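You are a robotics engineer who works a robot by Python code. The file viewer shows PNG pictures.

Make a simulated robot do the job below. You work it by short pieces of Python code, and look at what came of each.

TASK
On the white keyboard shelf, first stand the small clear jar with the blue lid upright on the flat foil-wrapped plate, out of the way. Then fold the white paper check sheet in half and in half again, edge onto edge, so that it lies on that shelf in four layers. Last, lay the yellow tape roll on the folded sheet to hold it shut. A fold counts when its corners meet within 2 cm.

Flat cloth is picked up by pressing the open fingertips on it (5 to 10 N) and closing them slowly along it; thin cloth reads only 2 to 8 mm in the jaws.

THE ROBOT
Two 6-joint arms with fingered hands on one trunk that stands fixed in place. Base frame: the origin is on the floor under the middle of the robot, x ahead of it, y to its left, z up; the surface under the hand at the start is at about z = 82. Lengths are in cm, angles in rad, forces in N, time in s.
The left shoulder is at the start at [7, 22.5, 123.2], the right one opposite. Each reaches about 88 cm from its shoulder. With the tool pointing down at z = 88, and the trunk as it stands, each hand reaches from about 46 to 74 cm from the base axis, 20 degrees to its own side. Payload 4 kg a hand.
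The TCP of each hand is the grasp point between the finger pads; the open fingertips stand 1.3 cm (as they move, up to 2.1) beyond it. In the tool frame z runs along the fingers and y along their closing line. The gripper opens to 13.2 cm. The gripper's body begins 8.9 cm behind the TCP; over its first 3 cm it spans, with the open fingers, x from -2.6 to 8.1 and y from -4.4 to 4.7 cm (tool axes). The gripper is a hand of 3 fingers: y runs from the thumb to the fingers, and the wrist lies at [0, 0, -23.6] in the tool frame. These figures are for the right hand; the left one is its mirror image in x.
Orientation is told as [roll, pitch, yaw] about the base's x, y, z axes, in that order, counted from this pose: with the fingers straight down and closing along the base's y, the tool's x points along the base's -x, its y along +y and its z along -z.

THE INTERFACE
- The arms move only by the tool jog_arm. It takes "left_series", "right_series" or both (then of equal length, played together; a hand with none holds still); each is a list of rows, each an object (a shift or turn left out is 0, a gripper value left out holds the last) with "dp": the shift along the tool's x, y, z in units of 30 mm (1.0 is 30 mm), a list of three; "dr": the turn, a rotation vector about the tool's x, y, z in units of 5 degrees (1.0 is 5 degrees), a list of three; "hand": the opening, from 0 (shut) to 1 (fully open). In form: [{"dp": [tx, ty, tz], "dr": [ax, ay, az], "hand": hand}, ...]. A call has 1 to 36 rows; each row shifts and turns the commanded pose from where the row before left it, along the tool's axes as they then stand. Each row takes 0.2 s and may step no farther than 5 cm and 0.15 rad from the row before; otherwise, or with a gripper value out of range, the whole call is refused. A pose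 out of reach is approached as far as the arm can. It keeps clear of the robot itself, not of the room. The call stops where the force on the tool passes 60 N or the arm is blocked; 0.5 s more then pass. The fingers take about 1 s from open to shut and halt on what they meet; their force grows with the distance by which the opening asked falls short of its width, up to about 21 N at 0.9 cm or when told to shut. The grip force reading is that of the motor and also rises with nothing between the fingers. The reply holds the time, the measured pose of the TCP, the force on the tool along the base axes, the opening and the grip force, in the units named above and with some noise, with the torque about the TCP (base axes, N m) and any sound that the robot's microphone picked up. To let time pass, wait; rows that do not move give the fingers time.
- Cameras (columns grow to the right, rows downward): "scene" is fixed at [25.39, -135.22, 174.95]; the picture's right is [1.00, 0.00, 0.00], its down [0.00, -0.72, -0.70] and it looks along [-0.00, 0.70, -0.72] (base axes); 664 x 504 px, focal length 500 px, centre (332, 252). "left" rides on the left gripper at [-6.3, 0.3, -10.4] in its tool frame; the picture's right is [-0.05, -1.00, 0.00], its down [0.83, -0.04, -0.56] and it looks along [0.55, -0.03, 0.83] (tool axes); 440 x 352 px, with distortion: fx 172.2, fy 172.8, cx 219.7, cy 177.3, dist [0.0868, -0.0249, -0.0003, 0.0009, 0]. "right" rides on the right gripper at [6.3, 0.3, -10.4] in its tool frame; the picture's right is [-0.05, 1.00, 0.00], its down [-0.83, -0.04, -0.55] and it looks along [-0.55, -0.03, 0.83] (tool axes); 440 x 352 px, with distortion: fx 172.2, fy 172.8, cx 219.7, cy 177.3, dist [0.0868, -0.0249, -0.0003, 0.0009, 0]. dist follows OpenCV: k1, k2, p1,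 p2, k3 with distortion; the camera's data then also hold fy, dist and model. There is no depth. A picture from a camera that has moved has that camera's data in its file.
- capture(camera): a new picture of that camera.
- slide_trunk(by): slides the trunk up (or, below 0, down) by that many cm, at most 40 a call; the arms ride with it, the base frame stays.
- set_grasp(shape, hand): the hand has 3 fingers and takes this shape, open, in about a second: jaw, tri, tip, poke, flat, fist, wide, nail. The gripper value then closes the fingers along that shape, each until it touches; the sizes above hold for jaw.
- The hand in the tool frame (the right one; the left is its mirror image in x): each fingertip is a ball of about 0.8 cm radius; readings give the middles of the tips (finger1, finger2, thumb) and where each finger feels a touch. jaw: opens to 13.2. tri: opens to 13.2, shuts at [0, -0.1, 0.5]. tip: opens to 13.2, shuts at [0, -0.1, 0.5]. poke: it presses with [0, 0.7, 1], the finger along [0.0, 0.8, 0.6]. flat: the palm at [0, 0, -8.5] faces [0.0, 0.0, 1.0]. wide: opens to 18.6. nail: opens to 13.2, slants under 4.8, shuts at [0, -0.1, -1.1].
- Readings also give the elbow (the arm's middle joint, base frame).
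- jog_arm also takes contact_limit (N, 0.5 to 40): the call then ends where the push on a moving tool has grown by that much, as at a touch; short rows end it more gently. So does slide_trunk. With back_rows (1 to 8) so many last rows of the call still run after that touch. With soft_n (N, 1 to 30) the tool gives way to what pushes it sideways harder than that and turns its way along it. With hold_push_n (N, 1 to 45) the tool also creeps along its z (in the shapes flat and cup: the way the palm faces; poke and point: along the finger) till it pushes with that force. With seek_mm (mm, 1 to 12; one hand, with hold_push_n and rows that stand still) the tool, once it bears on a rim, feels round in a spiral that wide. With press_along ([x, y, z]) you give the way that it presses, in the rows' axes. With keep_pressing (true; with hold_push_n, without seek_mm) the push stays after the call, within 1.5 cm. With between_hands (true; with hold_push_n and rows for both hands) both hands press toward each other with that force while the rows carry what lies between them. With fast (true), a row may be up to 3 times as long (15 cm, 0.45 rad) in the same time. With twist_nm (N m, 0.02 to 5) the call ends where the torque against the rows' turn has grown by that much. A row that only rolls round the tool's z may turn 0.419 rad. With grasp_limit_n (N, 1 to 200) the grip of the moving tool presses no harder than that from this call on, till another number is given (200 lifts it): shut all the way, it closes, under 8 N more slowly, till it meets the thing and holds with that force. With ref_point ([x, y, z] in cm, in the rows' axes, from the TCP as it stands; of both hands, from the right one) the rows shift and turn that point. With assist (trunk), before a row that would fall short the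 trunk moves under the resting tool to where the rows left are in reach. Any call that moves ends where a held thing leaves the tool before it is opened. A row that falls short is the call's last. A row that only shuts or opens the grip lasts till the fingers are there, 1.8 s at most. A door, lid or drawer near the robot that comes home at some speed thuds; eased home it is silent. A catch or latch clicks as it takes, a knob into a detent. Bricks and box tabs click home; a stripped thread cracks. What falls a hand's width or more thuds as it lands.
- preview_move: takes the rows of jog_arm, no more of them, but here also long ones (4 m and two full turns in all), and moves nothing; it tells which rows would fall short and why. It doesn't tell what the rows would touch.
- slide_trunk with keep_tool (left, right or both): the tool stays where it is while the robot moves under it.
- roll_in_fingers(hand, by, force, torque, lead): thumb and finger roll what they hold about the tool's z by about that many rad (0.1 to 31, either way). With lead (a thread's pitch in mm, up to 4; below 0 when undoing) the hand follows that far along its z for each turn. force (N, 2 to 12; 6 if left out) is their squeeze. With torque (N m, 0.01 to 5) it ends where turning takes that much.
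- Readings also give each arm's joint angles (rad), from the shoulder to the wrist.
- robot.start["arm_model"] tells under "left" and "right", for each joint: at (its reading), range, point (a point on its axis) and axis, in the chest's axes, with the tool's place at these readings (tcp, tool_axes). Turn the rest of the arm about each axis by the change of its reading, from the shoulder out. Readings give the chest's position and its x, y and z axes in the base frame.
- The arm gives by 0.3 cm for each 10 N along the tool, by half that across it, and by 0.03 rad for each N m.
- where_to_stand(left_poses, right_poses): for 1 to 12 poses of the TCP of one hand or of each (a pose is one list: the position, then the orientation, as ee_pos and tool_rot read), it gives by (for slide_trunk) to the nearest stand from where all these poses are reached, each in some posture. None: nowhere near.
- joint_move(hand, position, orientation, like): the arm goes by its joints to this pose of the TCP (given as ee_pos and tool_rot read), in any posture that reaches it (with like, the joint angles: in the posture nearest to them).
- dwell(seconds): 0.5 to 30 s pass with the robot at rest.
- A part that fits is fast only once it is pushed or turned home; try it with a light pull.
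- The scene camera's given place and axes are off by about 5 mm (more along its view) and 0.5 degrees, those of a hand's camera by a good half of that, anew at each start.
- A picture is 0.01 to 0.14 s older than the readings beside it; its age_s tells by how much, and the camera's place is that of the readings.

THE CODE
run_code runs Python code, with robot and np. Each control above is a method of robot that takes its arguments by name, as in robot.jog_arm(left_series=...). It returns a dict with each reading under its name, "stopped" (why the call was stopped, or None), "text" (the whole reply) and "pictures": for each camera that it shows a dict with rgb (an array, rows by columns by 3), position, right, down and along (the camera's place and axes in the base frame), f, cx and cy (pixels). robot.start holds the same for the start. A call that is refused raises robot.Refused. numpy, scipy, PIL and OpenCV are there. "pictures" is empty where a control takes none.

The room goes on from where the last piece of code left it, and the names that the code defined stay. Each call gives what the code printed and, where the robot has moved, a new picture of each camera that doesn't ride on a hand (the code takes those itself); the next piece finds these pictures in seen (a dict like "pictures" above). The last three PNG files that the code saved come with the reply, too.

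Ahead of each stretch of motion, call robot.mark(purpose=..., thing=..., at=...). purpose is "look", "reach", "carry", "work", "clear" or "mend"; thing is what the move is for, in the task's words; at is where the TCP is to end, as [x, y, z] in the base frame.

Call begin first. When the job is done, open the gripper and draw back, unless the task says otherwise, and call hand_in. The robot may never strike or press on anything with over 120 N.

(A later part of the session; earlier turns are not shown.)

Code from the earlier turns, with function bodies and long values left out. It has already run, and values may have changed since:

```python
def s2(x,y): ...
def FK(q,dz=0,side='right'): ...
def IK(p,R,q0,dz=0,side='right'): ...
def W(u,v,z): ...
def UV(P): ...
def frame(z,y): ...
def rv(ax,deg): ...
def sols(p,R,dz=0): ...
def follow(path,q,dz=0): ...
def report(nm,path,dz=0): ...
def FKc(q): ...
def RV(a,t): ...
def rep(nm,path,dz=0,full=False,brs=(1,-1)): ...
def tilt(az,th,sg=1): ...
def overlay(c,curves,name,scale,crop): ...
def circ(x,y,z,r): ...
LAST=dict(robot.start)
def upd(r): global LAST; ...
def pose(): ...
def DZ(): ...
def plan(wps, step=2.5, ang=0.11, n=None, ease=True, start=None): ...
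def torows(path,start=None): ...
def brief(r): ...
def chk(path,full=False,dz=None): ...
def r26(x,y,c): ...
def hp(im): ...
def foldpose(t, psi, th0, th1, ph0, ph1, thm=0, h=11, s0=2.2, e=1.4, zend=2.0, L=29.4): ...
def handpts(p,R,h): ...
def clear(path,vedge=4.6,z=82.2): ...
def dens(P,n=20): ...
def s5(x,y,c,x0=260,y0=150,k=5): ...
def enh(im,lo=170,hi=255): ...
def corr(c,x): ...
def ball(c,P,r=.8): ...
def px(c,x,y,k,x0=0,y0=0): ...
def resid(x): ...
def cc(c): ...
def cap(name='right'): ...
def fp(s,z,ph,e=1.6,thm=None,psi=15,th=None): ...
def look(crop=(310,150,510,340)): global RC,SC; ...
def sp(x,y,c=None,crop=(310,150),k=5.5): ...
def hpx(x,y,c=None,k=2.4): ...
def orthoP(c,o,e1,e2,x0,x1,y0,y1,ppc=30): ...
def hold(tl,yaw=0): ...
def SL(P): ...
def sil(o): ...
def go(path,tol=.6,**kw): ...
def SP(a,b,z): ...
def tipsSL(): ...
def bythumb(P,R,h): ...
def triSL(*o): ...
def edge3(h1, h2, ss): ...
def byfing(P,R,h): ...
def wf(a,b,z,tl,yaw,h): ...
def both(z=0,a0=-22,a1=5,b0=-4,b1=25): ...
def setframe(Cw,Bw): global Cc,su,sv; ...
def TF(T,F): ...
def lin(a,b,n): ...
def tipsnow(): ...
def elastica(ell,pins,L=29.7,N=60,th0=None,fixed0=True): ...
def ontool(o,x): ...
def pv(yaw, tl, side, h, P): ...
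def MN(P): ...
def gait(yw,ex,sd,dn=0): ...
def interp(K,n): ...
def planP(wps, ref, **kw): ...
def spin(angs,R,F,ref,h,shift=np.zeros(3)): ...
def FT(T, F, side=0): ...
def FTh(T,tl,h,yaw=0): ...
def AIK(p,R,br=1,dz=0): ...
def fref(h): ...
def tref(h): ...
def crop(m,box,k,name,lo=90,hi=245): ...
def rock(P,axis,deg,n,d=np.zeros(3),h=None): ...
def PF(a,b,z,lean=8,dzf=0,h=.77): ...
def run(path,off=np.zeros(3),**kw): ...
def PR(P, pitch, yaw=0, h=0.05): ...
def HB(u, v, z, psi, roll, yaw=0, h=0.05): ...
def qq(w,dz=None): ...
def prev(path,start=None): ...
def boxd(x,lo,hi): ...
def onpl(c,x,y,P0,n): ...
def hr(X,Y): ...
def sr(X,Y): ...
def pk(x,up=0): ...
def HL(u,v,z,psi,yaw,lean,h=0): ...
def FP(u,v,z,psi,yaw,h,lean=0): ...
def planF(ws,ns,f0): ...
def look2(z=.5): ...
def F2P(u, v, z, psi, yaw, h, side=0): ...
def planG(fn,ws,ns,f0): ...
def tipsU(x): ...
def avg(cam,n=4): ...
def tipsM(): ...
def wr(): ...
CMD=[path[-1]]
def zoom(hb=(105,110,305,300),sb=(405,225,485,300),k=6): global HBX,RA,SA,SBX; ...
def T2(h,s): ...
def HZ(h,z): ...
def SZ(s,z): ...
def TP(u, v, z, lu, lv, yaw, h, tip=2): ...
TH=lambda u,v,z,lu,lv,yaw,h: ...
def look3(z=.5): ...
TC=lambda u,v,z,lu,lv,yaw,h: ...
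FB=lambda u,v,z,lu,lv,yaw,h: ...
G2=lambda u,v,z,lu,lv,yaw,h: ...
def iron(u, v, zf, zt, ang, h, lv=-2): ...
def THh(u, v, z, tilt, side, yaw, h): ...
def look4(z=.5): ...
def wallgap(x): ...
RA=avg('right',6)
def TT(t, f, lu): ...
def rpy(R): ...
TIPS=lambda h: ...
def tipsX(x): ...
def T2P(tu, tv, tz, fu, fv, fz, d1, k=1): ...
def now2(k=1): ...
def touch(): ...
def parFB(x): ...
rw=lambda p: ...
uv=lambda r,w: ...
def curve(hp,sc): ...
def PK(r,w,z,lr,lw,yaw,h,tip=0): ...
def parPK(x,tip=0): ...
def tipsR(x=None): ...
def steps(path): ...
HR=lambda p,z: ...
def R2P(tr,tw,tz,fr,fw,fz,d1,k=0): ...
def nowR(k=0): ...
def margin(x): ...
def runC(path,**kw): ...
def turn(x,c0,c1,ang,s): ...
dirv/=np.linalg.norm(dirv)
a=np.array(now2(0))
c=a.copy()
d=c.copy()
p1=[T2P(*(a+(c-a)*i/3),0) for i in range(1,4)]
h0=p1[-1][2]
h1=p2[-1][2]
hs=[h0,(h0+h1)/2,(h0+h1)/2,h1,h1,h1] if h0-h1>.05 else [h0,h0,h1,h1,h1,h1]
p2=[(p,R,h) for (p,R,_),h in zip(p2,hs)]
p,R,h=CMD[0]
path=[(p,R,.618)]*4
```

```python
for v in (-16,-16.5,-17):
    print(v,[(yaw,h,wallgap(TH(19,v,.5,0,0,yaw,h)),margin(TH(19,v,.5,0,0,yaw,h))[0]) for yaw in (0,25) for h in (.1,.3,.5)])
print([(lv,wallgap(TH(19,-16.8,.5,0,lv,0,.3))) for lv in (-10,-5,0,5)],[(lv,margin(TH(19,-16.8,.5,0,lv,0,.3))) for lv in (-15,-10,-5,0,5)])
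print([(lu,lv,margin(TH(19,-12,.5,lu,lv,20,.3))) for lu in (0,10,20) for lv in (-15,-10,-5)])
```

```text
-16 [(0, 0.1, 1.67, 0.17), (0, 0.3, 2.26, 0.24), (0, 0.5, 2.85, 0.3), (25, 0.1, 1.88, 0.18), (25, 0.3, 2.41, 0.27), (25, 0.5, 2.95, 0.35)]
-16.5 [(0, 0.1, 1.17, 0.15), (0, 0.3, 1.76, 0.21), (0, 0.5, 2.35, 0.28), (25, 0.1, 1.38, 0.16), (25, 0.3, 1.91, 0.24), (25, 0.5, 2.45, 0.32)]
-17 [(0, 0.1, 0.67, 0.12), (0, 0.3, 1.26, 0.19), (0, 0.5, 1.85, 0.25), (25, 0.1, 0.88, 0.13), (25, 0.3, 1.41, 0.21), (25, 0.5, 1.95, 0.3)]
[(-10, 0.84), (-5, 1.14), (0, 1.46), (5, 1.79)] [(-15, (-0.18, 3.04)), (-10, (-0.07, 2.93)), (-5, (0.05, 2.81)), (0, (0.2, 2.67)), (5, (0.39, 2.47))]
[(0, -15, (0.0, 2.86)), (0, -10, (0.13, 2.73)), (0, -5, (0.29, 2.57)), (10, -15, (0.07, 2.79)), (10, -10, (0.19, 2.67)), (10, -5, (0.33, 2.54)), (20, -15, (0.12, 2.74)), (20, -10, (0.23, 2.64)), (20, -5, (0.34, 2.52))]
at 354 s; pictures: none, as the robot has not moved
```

```python
def hsteps(path,h0,minstep=.026):
    # the opening changes only in steps of at least minstep
    out=[];cur=h0
    for i,(p,R,h) in enumerate(path):
        if abs(h-cur)>=minstep: cur=h
        out.append((p,R,cur))
    return out
def T3(tu,tv,tz,fu,fv,fz,d1,k,h=None):
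    return T2P(tu,tv,tz,fu,fv,fz,d1,k)
a=np.array(now2(1));print(a.round(2))
ws=[(20.5,-15.6,3.3,a[3],a[4],.5,.35),(18.5,-14.0,4.2,a[3],a[4],.5,.7),(18.95,-11.1,3.9,a[3],a[4],.5,.7),(19.0,-11.0,.55,a[3],a[4],.7,.5)]
path=hsteps(planG(lambda *x:T2P(*x,1),ws,(4,5,6,8),a),CMD[0][2]);path+=[path[-1]]*2
print([round(float(x[2]),3) for x in path],steps(path),min(wallgap(x) for x in path));chk(path)
for x in path[3::3]: print(tipsX(x).round(1).tolist(),np.round(parFB(x)[3:6]))
```

```text
[ 20.73 -15.65   0.5   13.03  -9.33   0.54   0.06]
[0.618, 0.618, 0.618, 0.618, 0.618, 0.584, 0.542, 0.502, 0.475, 0.475, 0.436, 0.436, 0.407, 0.407, 0.407, 0.407, 0.407, 0.371, 0.371, 0.371, 0.338, 0.338, 0.338, 0.338, 0.338] 0.106 3.94
rows 25 margin -0.11@13 top elbow uvz [  4.68   6.58 132.39] end q [ 2.23  0.81  1.7   1.77  0.56 -0.18]
[[11.7, -11.4, 0.9], [13.1, -9.4, 0.5], [20.4, -15.5, 3.3]] [-7. 15. 56.]
[[11.5, -11.2, 1.1], [13.0, -9.3, 0.5], [19.2, -14.8, 4.0]] [-8. 24. 53.]
[[11.6, -11.2, 1.1], [12.9, -9.3, 0.4], [18.6, -13.6, 4.2]] [-12.  28.  58.]
[[12.2, -11.5, 1.2], [13.0, -9.3, 0.5], [18.8, -11.7, 4.1]] [-21.  24.  74.]
[[12.4, -11.6, 1.2], [12.9, -9.3, 0.5], [19.1, -11.1, 3.8]] [-21.  21.  80.]
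[[12.6, -11.6, 1.2], [13.0, -9.3, 0.5], [19.1, -11.0, 2.8]] [-14.  17.  83.]
[[12.8, -11.7, 1.2], [13.0, -9.3, 0.7], [19.0, -11.0, 1.2]] [-0. 13. 85.]
[[12.8, -11.7, 1.2], [13.0, -9.3, 0.7], [19.0, -11.0, 0.5]] [ 6. 11. 86.]
at 354 s; pictures: none, as the robot has not moved
```

```python
chk(path[3:20:2],True);print([ (j['range']) for j in robot.start['arm_model']['right']['joints']] if 'joints' in robot.start['arm_model']['right'] else robot.start['arm_model']['right'].keys())
prev(path,CMD[0][:2])
```

```text
[[  2.37   1.05   1.72   1.62   0.48   0.28   0.6   -3.12   7.62 130.5 ]
 [  2.44   1.16   1.82   1.21   0.55   0.6    0.53  -6.13   8.44 129.08]
 [  2.53   1.36   1.92   0.9    0.7    0.73   0.43 -10.52  10.12 125.29]
 [  2.65   1.57   1.94   0.83   0.78   0.52  -0.03 -13.76  12.3  120.02]
 [  2.63   1.57   1.93   0.87   0.66   0.33  -0.09 -13.79  12.33 119.95]
 [  2.62   1.57   1.9    1.01   0.58   0.06  -0.11 -13.79  12.34 119.94]
 [  2.63   1.57   1.88   1.08   0.6   -0.04  -0.1  -13.78  12.32 119.97]
 [  2.67   1.57   1.86   1.18   0.7   -0.16  -0.05 -13.74  12.28 120.07]
 [  2.48   1.25   1.82   1.37   0.58  -0.12   0.48  -8.36   9.19 127.45]]
rows 9 margin -0.11@5 top elbow uvz [ -3.12   7.62 130.5 ] end q [ 2.48  1.25  1.82  1.37  0.58 -0.12]
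dict_keys(['at', 'range', 'point', 'axis', 'slides', 'tcp', 'tool_axes'])
right hand would fall short: row 13 (row 13: the arm can't take that pose from this posture; short by 0.2 cm and 0.087 rad; another posture of the arm reaches the last pose; with assist the robot looks for a place from which the rows are in reach)
at 354 s; pictures: scene
```

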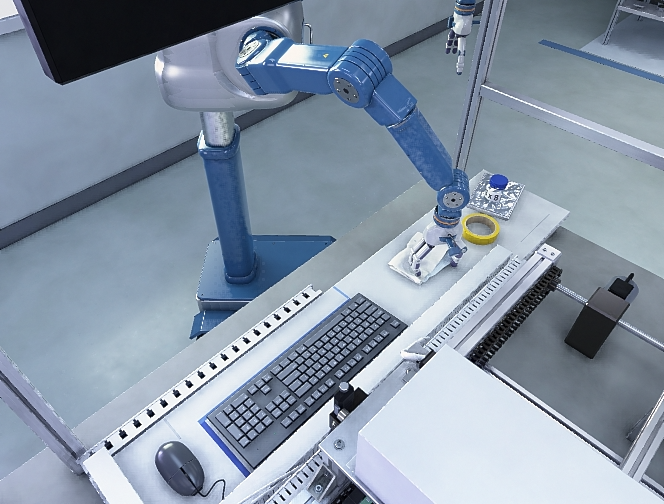

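```python
F1=lambda u,v,z,lu,lv,yaw,h:TP(u,v,z,lu,lv,yaw,h,0)
def parT(x,tip): return (*tipsX(x)[tip],*parFB(x)[3:])
f0=parT(CMD[0],0);print(np.round(f0,2))
ws=[(11.75,-11.35,1.0,-8,6,57.5,.618),(11.7,-10.9,3.3,-8,8,57.5,.618),(11.7,-9.9,5.5,-7,8,57.5,.618),(11.8,-8.6,7.4,-5,6,56,.618),(13.2,-5.2,9.3,-1,2,38,.55),(16.0,-2.4,9.0,0,0,16,.45)]
path=hsteps(planG(F1,ws,(3,3,3,3,4,5),f0),CMD[0][2]);path+=[path[-1]]
print([round(float(x[2]),3) for x in path],steps(path),min(wallgap(x) for x in path));chk(path)
for x in path[2::3]: print(tipsX(x).round(1).tolist())
robot.mark(purpose='reach',thing='white paper check sheet',at=path[-1][0].round(1).tolist())
r=runC(path,grasp_limit_n=1)
look4(.3)
```

```text
[ 11.73 -11.4    0.6    1.6    0.61  57.68   0.62]
[0.618, 0.618, 0.618, 0.618, 0.618, 0.618, 0.618, 0.618, 0.618, 0.618, 0.618, 0.618, 0.618, 0.618, 0.571, 0.571, 0.531, 0.531, 0.492, 0.492, 0.45, 0.45] 0.102 3.9
rows 22 margin 0.38@13 top elbow uvz [ -1.45   9.12 135.58] end q [2.55 0.93 1.8  2.06 0.83 0.75]
[[11.7, -11.4, 1.0], [13.1, -9.3, 1.0], [20.6, -15.5, 2.8]]
[[11.7, -10.9, 3.3], [13.0, -8.8, 3.2], [20.5, -15.0, 5.2]]
[[11.7, -9.9, 5.5], [13.0, -7.9, 5.4], [20.6, -14.0, 7.3]]
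[[11.8, -8.6, 7.4], [13.2, -6.6, 7.3], [20.6, -13.0, 8.7]]
[[12.8, -6.0, 9.1], [14.5, -4.3, 9.1], [20.0, -11.9, 9.7]]
[[14.1, -3.8, 9.3], [16.2, -2.6, 9.3], [19.4, -10.8, 9.5]]
[[16.0, -2.4, 9.0], [18.3, -1.7, 9.0], [19.3, -9.4, 9.1]]
t 359.2 stop None w 6.06 gf 0.1 q [2.539, 0.911, 0.0, 1.798, 2.073, 0.829, 0.752]
[[16.2, -2.25, 8.98], [18.49, -1.61, 9.01], [19.48, -9.45, 9.08]] ('F uvz', array([-0.2, -0.1, -0.9]), 'M uvz', array([-0.04,  0.01,  0.  ])) mean None touch None
at 359 s; pictures: scene, r1.png, s.png, o1.png
```

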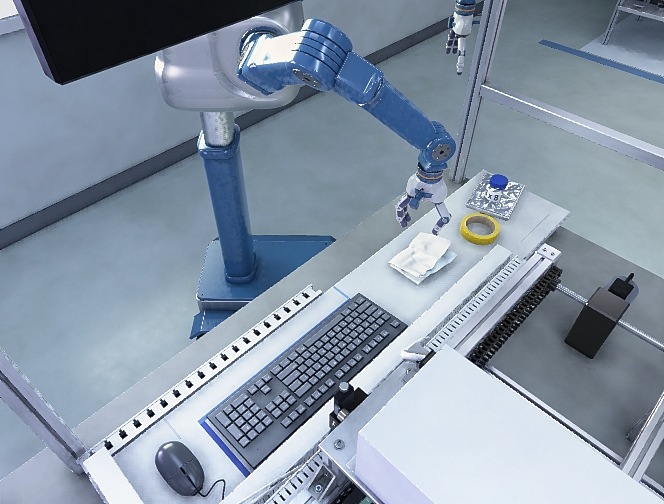

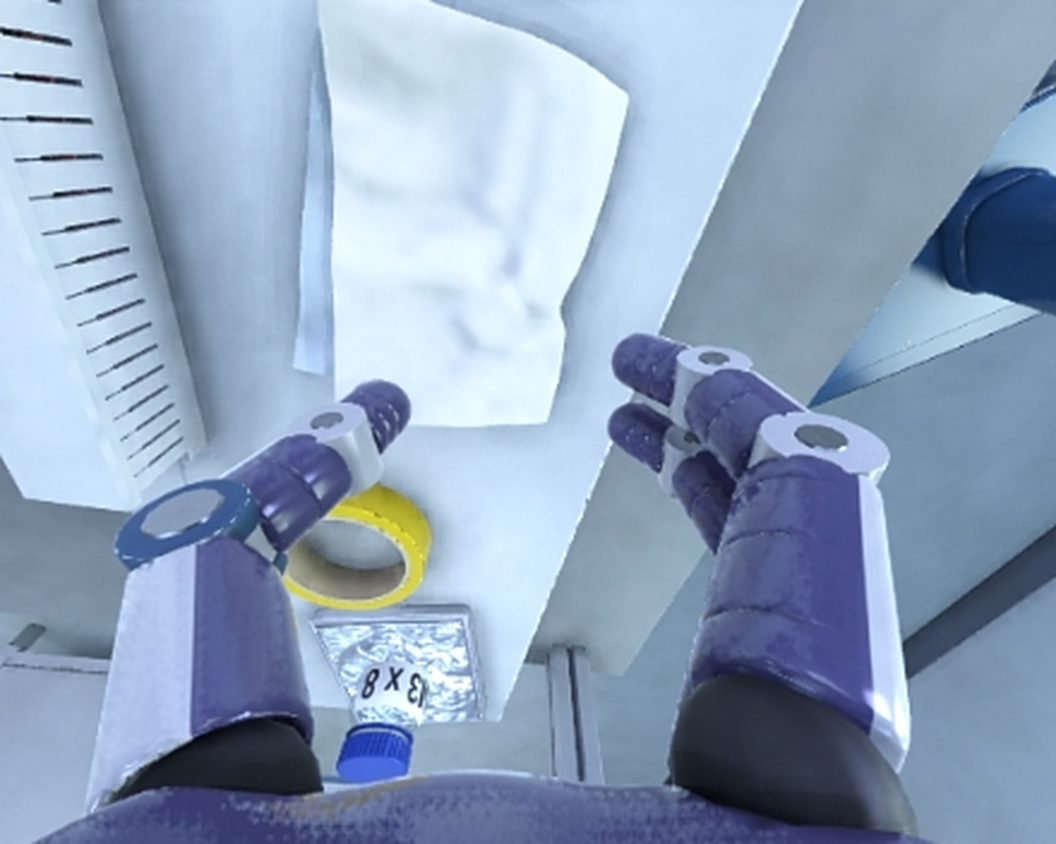

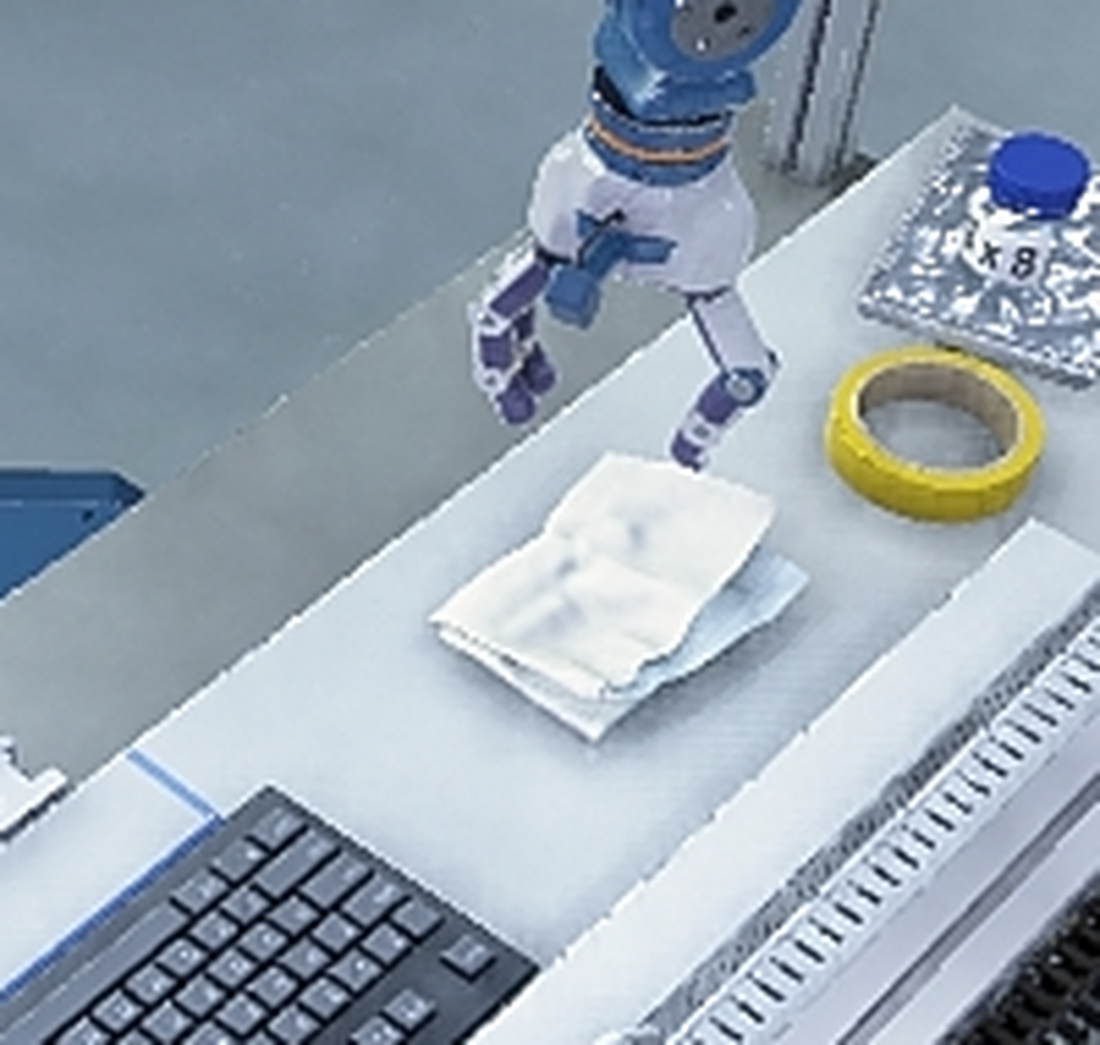

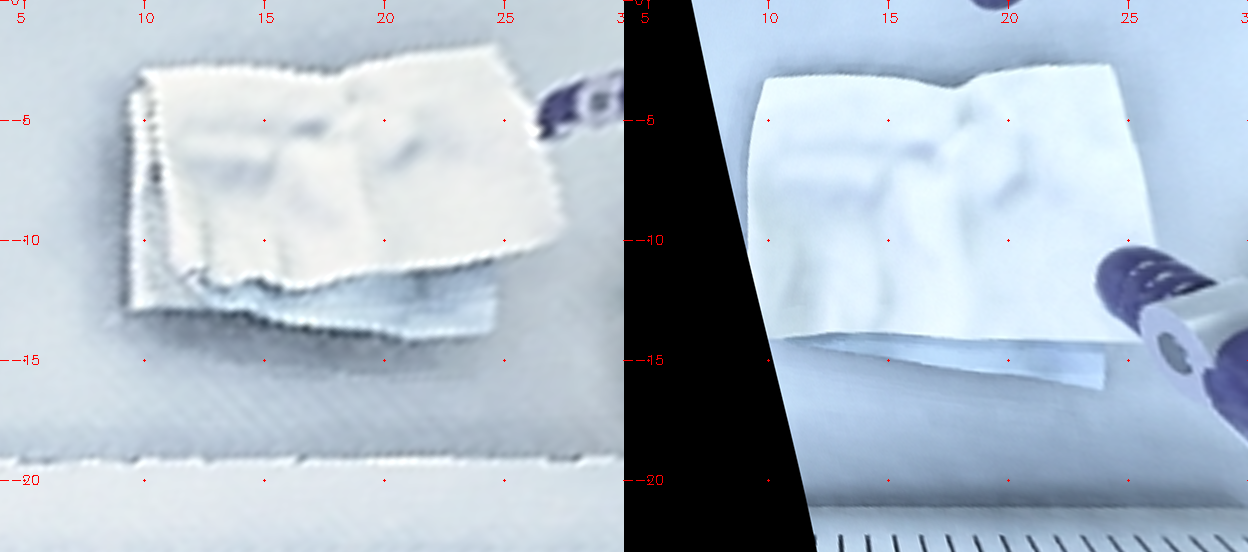

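```python
zoom(hb=(110,0,275,185),sb=(383,227,463,290),k=5)
crop(RA['m'],(110,0,275,185),5,'c1.png',130,250)
```

```text
at 359 s; pictures: c2.png, c1.png
```

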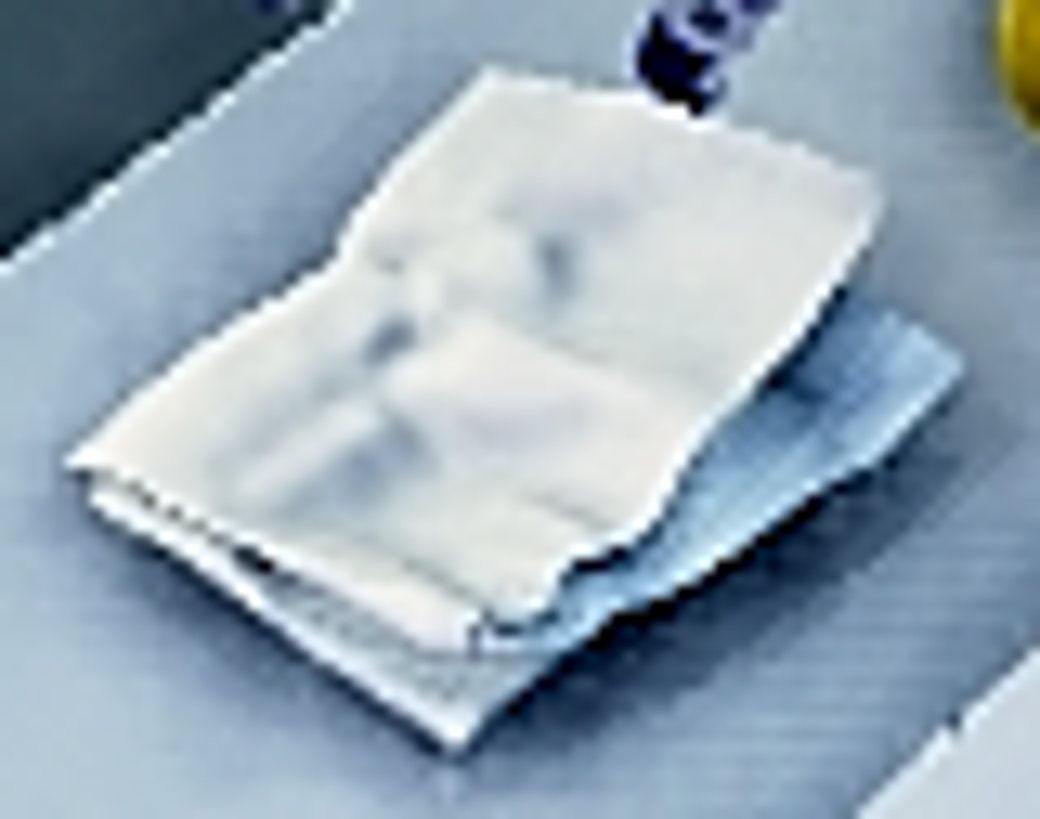

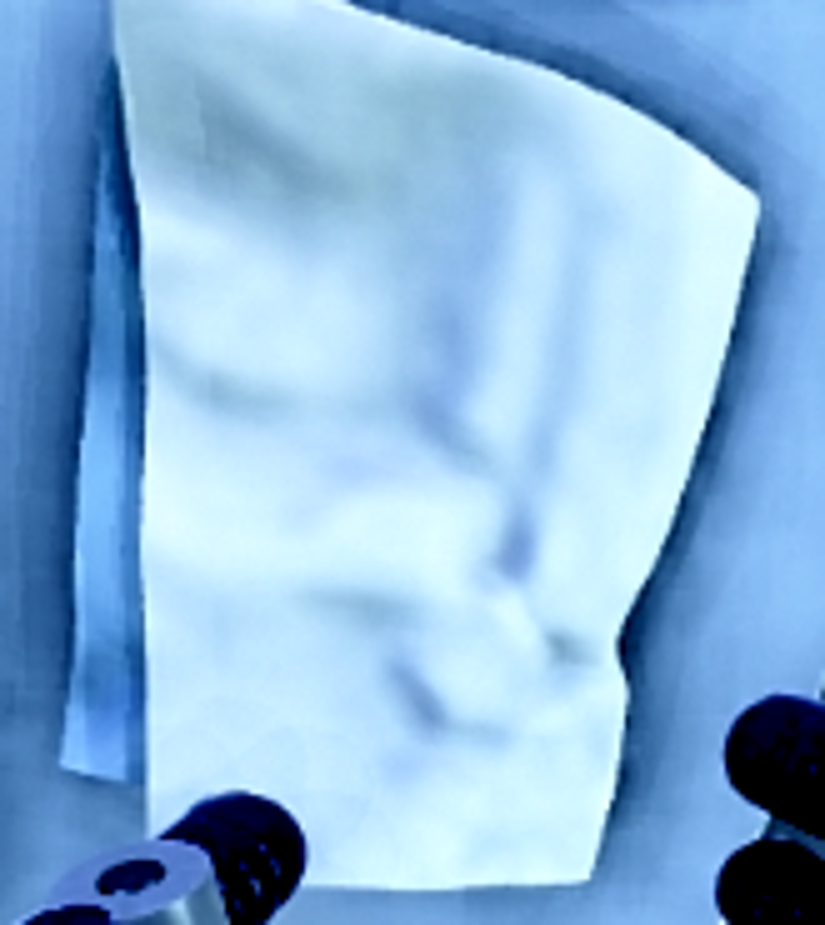

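```python
print('Dp',T2((62,768),(965,355)),'kink',T2((592,880),(485,65)),'notch',T2((620,645),(335,255)),'vertex',T2((760,200),(65,462)))
print('L3',curve([(72,600),(82,420),(95,220)],[(965,355),(880,455),(740,545),(600,630)]))
print('L4',curve([(148,820),(146,700),(143,520),(147,350),(135,180)],[(880,190),(840,280),(720,410),(660,510),(570,565),(545,605)]))
print('L4 free',curve([(320,886),(430,889)],[(485,65),(620,92),(790,145),(880,190)]))
print('D',[SZ((882,192),z).tolist() for z in (3,4,5)],'botrim',[SZ((455,752),z).tolist() for z in (.2,.5)],'toprim',[SZ((465,652),z).tolist() for z in (2,2.5,3)])
print('fold',[HZ(p,.8).tolist() for p in [(760,200),(725,370),(670,530),(620,645),(627,700),(612,800),(592,880)]])
```

```text
Dp (array([ 22.3, -14.8,   3. ]), 0.06) kink (array([22.9, -2.9,  2.2]), 0.11) notch (array([17.5, -3.6,  1. ]), 0.13) vertex (array([ 9.8, -3.1,  0.4]), 0.16)
L3 [([19.0, -14.8, 2.1], 0.04), ([15.6, -14.3, 2.1], 0.03), ([12.7, -13.9, 2.1], 0.02)]
L4 [([21.8, -12.3, 5.1], 0.0), ([19.7, -12.6, 4.2], 0.01), ([16.7, -12.8, 3.6], 0.01), ([14.2, -12.9, 2.7], 0.03), ([12.1, -12.9, 3.0], 0.0)]
L4 free [([23.3, -9.1, 4.2], 0.02), ([23.4, -6.8, 3.3], 0.01)]
D [[24.7, -11.1], [23.8, -11.6], [22.8, -12.0]] botrim [[9.4, -12.9], [9.2, -13.0]] toprim [[10.1, -12.3], [9.7, -12.5], [9.4, -12.7]]
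fold [[9.9, -3.4], [12.3, -3.1], [15.2, -3.3], [17.7, -3.6], [18.9, -3.1], [21.5, -2.8], [23.9, -2.7]]
at 359 s; pictures: none, as the robot has not moved
```

```python
f0=parT(CMD[0],2);print(np.round(f0,2))
ws=[(18.85,-10.1,5.0,0,2,9,.53),(18.8,-10.5,1.5,0,2.5,8,.53)]
path=hsteps(planG(TH,ws,(4,6),f0),CMD[0][2]);path+=[path[-1]]*2
print([round(float(x[2]),3) for x in path],tipsX(path[-1]).round(2));chk(path)
robot.mark(purpose='work',thing='white paper check sheet',at=path[-1][0].round(1).tolist())
r=runC(path,grasp_limit_n=1)
look4(.8)
```

```text
[19.28 -9.43  9.1   0.    0.   16.    0.45]
[0.478, 0.478, 0.523, 0.523, 0.523, 0.523, 0.523, 0.523, 0.523, 0.523, 0.523, 0.523] [[ 16.39  -2.1    1.03]
 [ 18.8   -1.76   1.02]
 [ 18.79 -10.45   1.5 ]]
rows 12 margin 0.45@0 top elbow uvz [ -1.02   8.81 135.21] end q [2.29 0.84 1.75 2.04 0.57 0.94]
t 361.7 stop None w 6.88 gf 0.3 q [2.281, 0.831, 0.0, 1.745, 2.061, 0.564, 0.932]
[[16.47, -2.08, 0.88], [18.79, -1.83, 0.94], [18.86, -10.36, 1.3]] ('F uvz', array([-0.7,  0.1,  0.3]), 'M uvz', array([ 0.04, -0.01,  0.01])) mean [-0.03, -0.24, 0.83] touch None
at 362 s; pictures: scene, r1.png, s.png, o1.png
```

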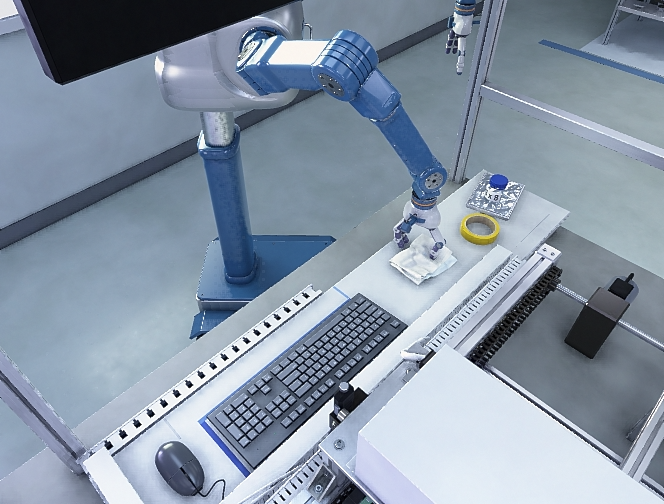

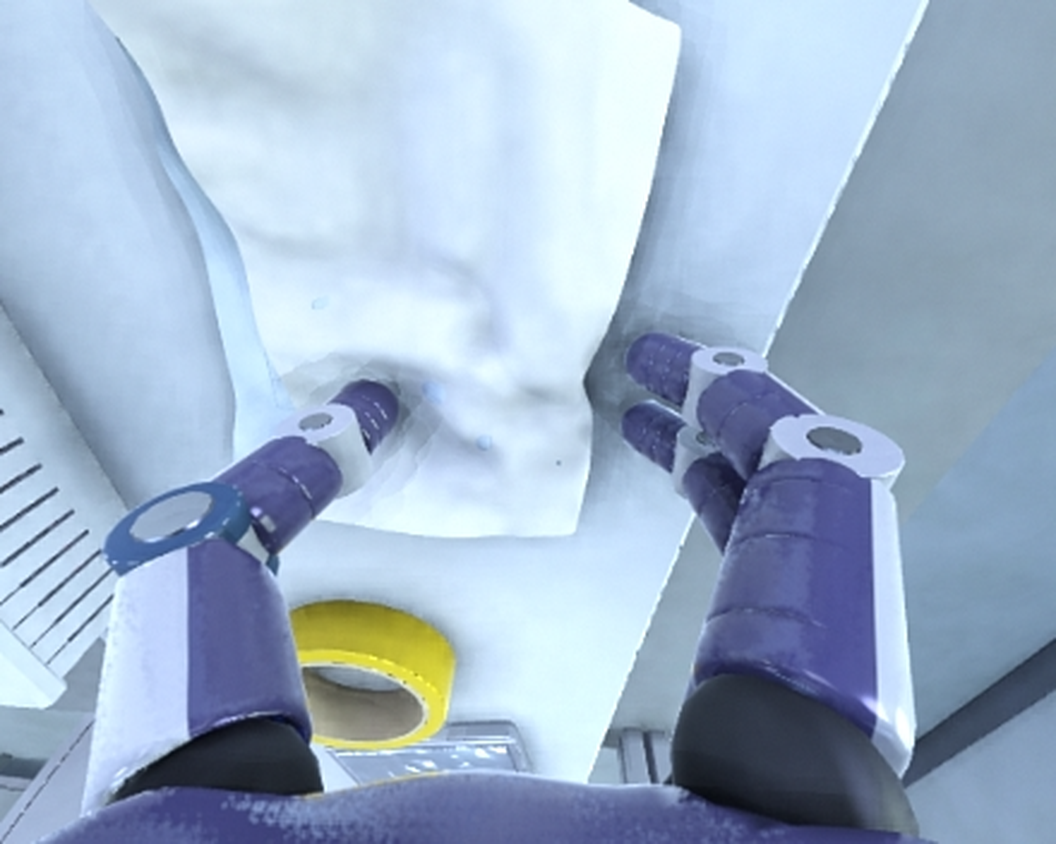

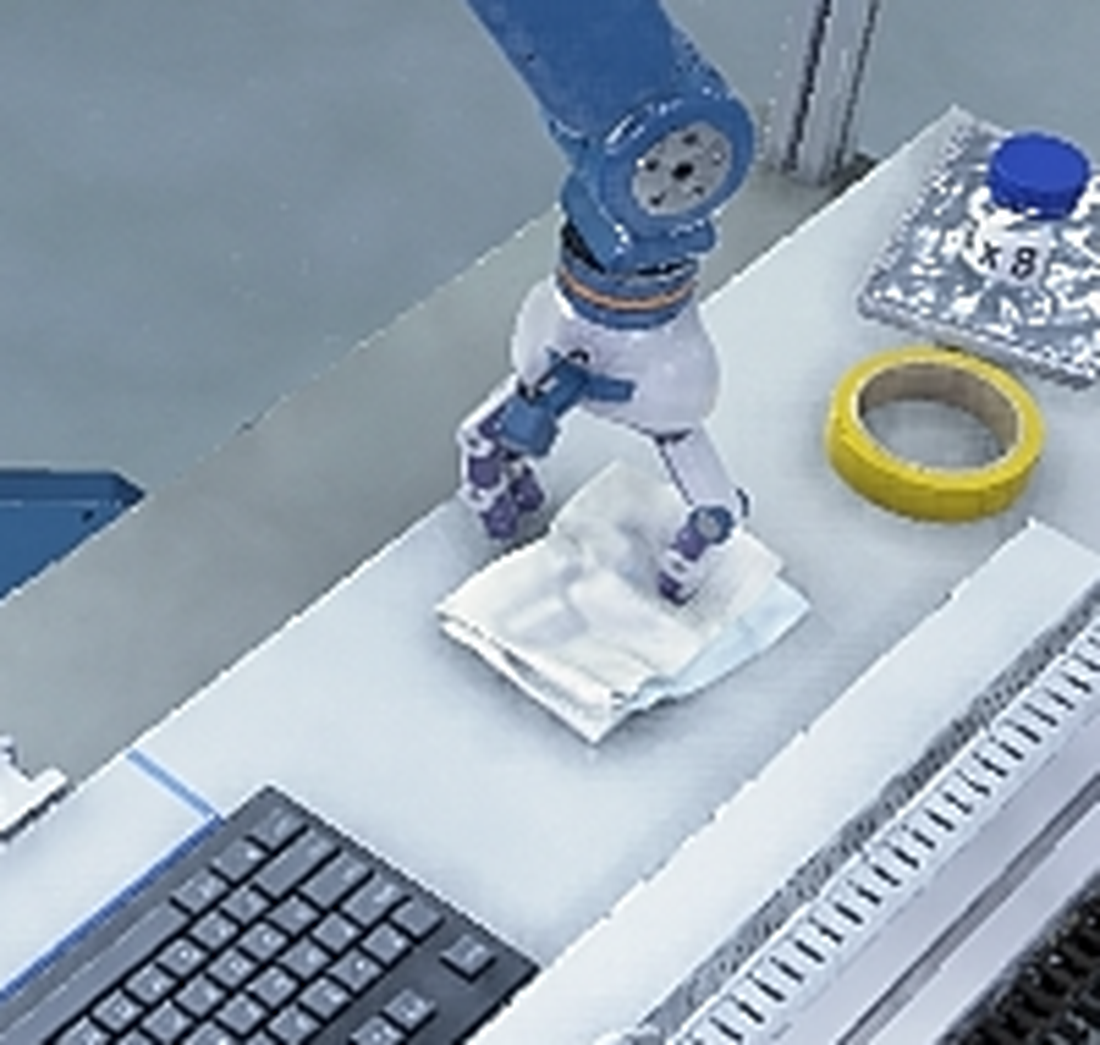

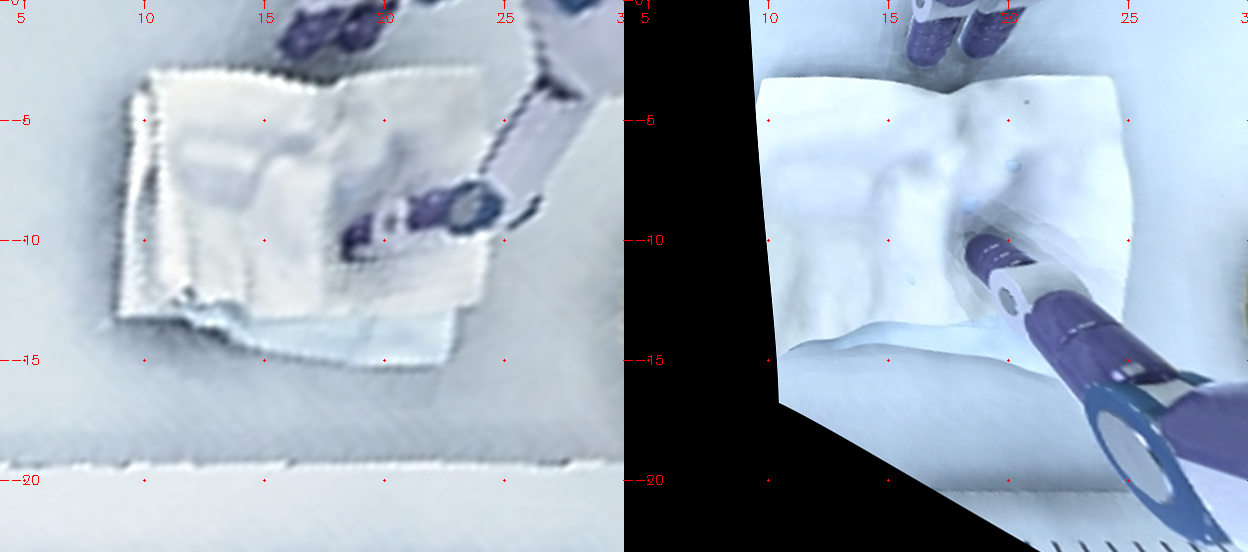

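```python
hh=CMD[0][2]
vs=[-10.45,-10.45,-10.9,-11.7,-12.7,-13.7,-14.6,-15.3,-15.8,-16.1]
hs=[hh-.03,hh-.06]+[hh-.06]*8
path=[TH(18.8,v,1.62,0,2.8,8,h) for v,h in zip(vs,hs)];path+=[path[-1]]*2
print(tipsX(path[-1]).round(2),wallgap(path[-1]))
r=runC(path,grasp_limit_n=3)
look4(.8)
```

```text
[[ 16.5   -8.53   1.15]
 [ 18.92  -8.19   1.13]
 [ 18.8  -16.1    1.62]] 2.84
t 364.2 stop None w 6.08 gf 0.1 q [2.162, 0.756, 0.0, 1.484, 2.421, 0.606, 0.579]
[[16.71, -8.5, 1.09], [18.97, -8.17, 1.0], [18.91, -16.13, 1.39]] ('F uvz', array([ 0.1, -0.1,  0.2]), 'M uvz', array([-0.01,  0.03,  0.01])) mean [0.26, -0.05, 0.86] touch None
at 364 s; pictures: scene, r1.png, s.png, o1.png
```

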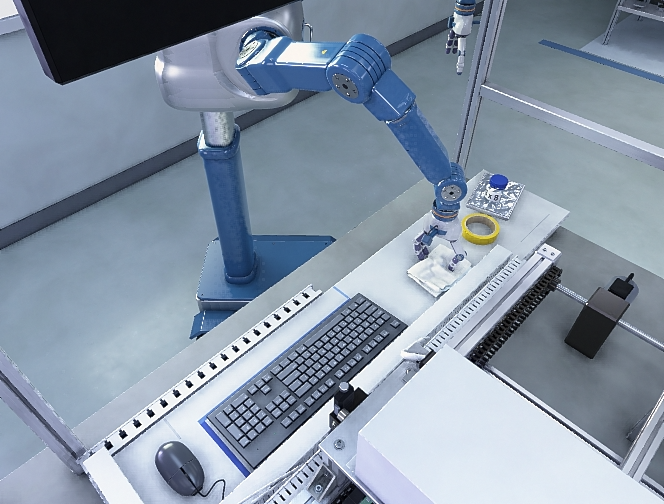

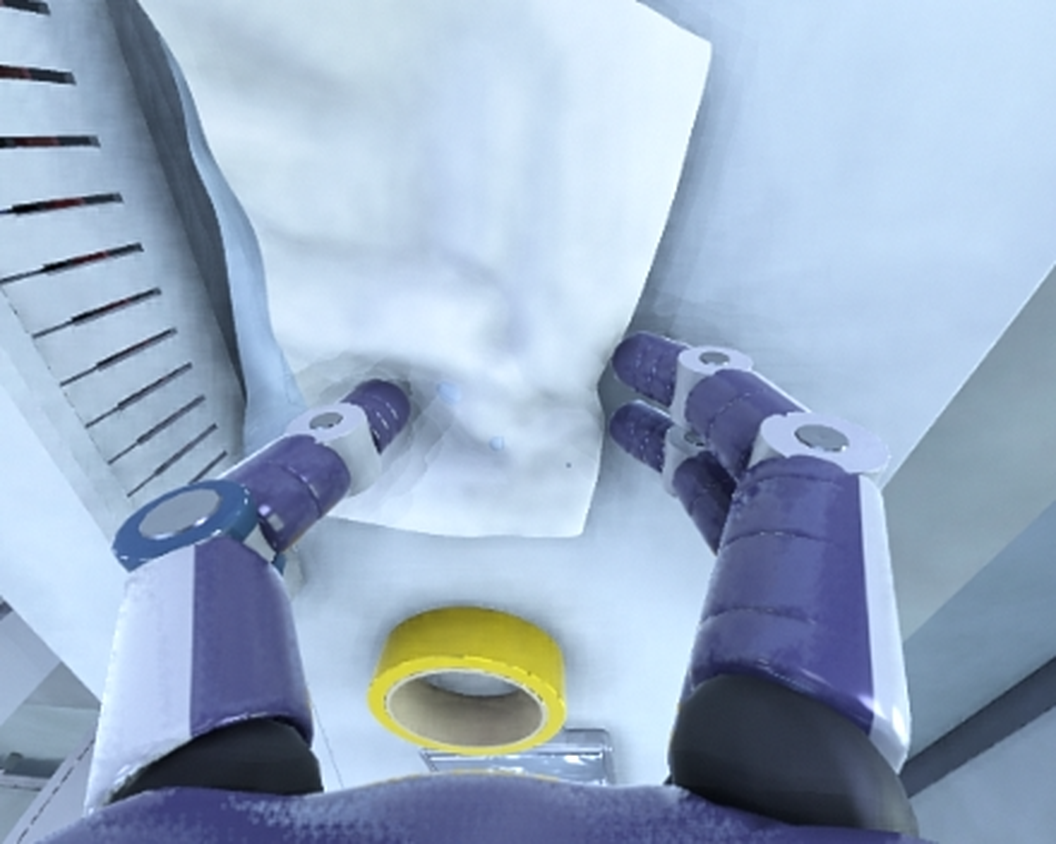

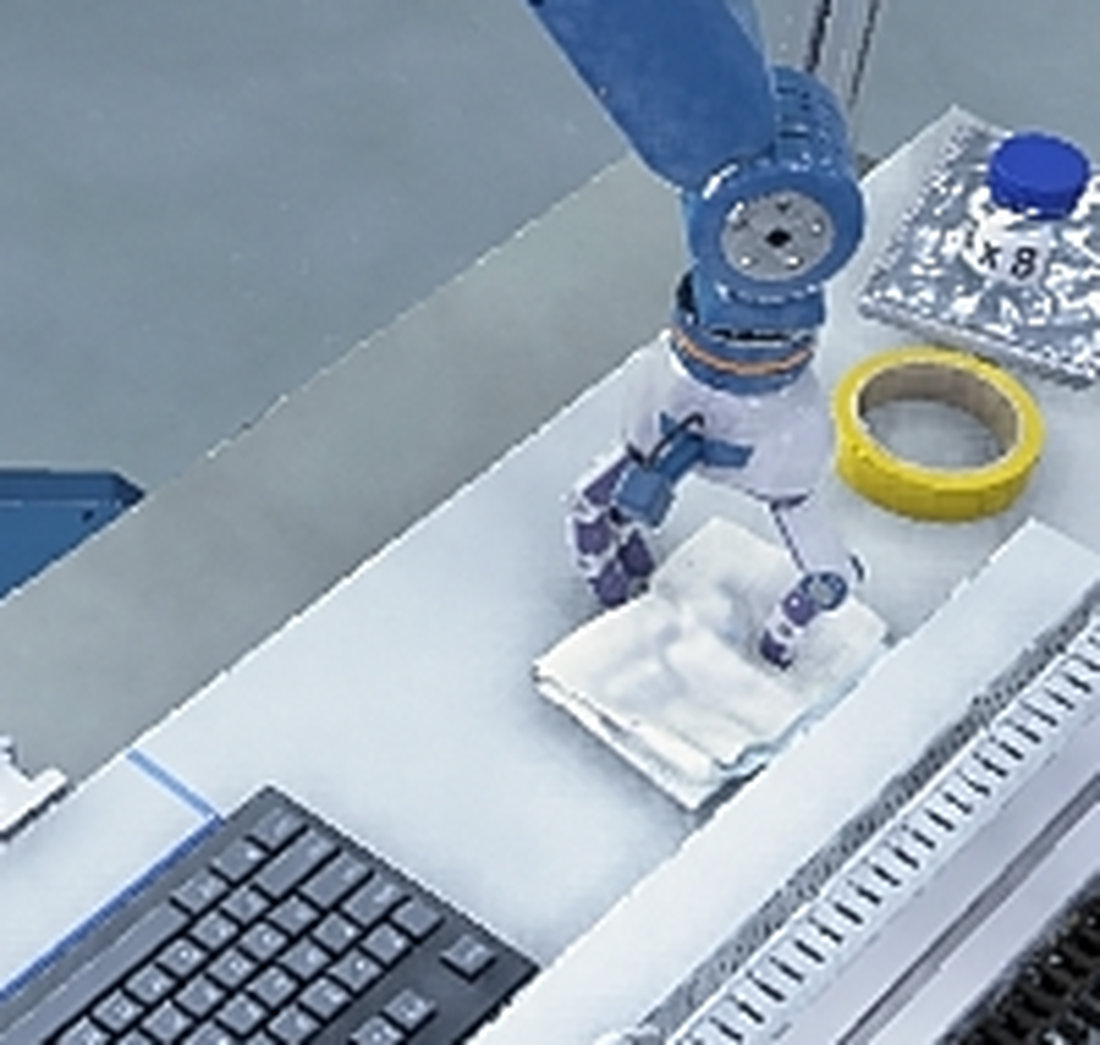

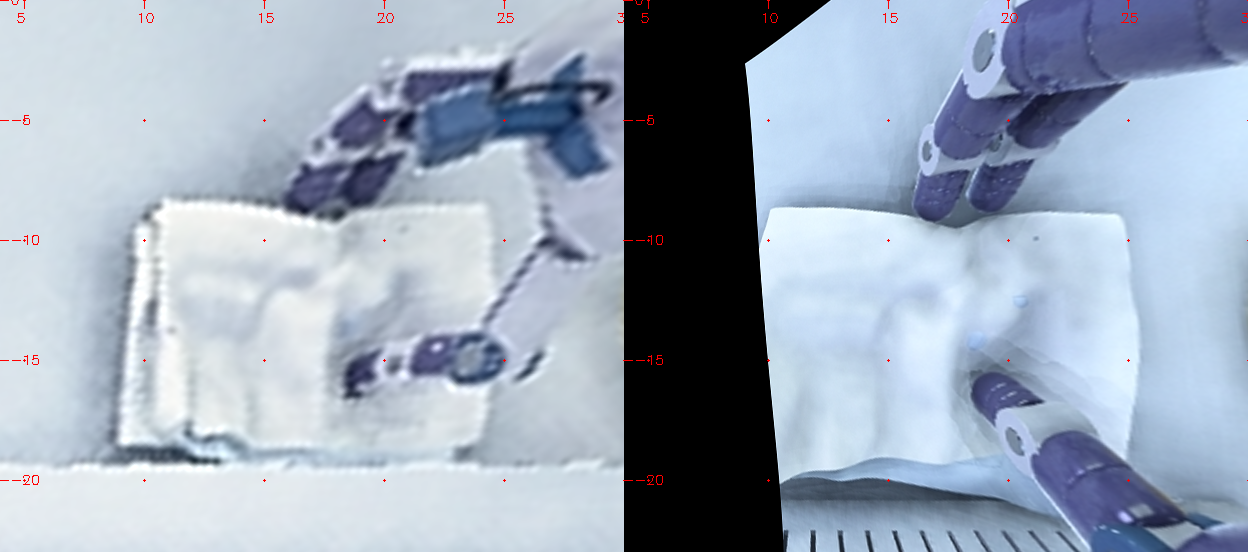

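```python
hh=CMD[0][2]
path=[TH(18.8,-16.1-.1*i,1.62,0,2.8+.2*i,8,hh-.029*i) for i in (1,2,3)];path+=[path[-1]]*3
print(tipsX(path[-1]).round(2),wallgap(path[-1]))
r=runC(path,grasp_limit_n=5,contact_limit=10)
look4(.8)
```

```text
[[ 16.66  -9.97   1.14]
 [ 19.08  -9.63   1.12]
 [ 18.8  -16.4    1.62]] 2.32
t 365.8 stop None w 4.53 gf 1.1 q [2.145, 0.744, 0.0, 1.452, 2.45, 0.607, 0.559]
[[16.8, -10.2, 1.2], [19.24, -9.84, 1.13], [18.84, -16.11, 1.6]] ('F uvz', array([0. , 1.7, 1.6]), 'M uvz', array([-0.01, -0.01,  0.01])) mean [-0.6, 0.38, 1.12] touch None
at 366 s; pictures: scene, r1.png, s.png, o1.png
```

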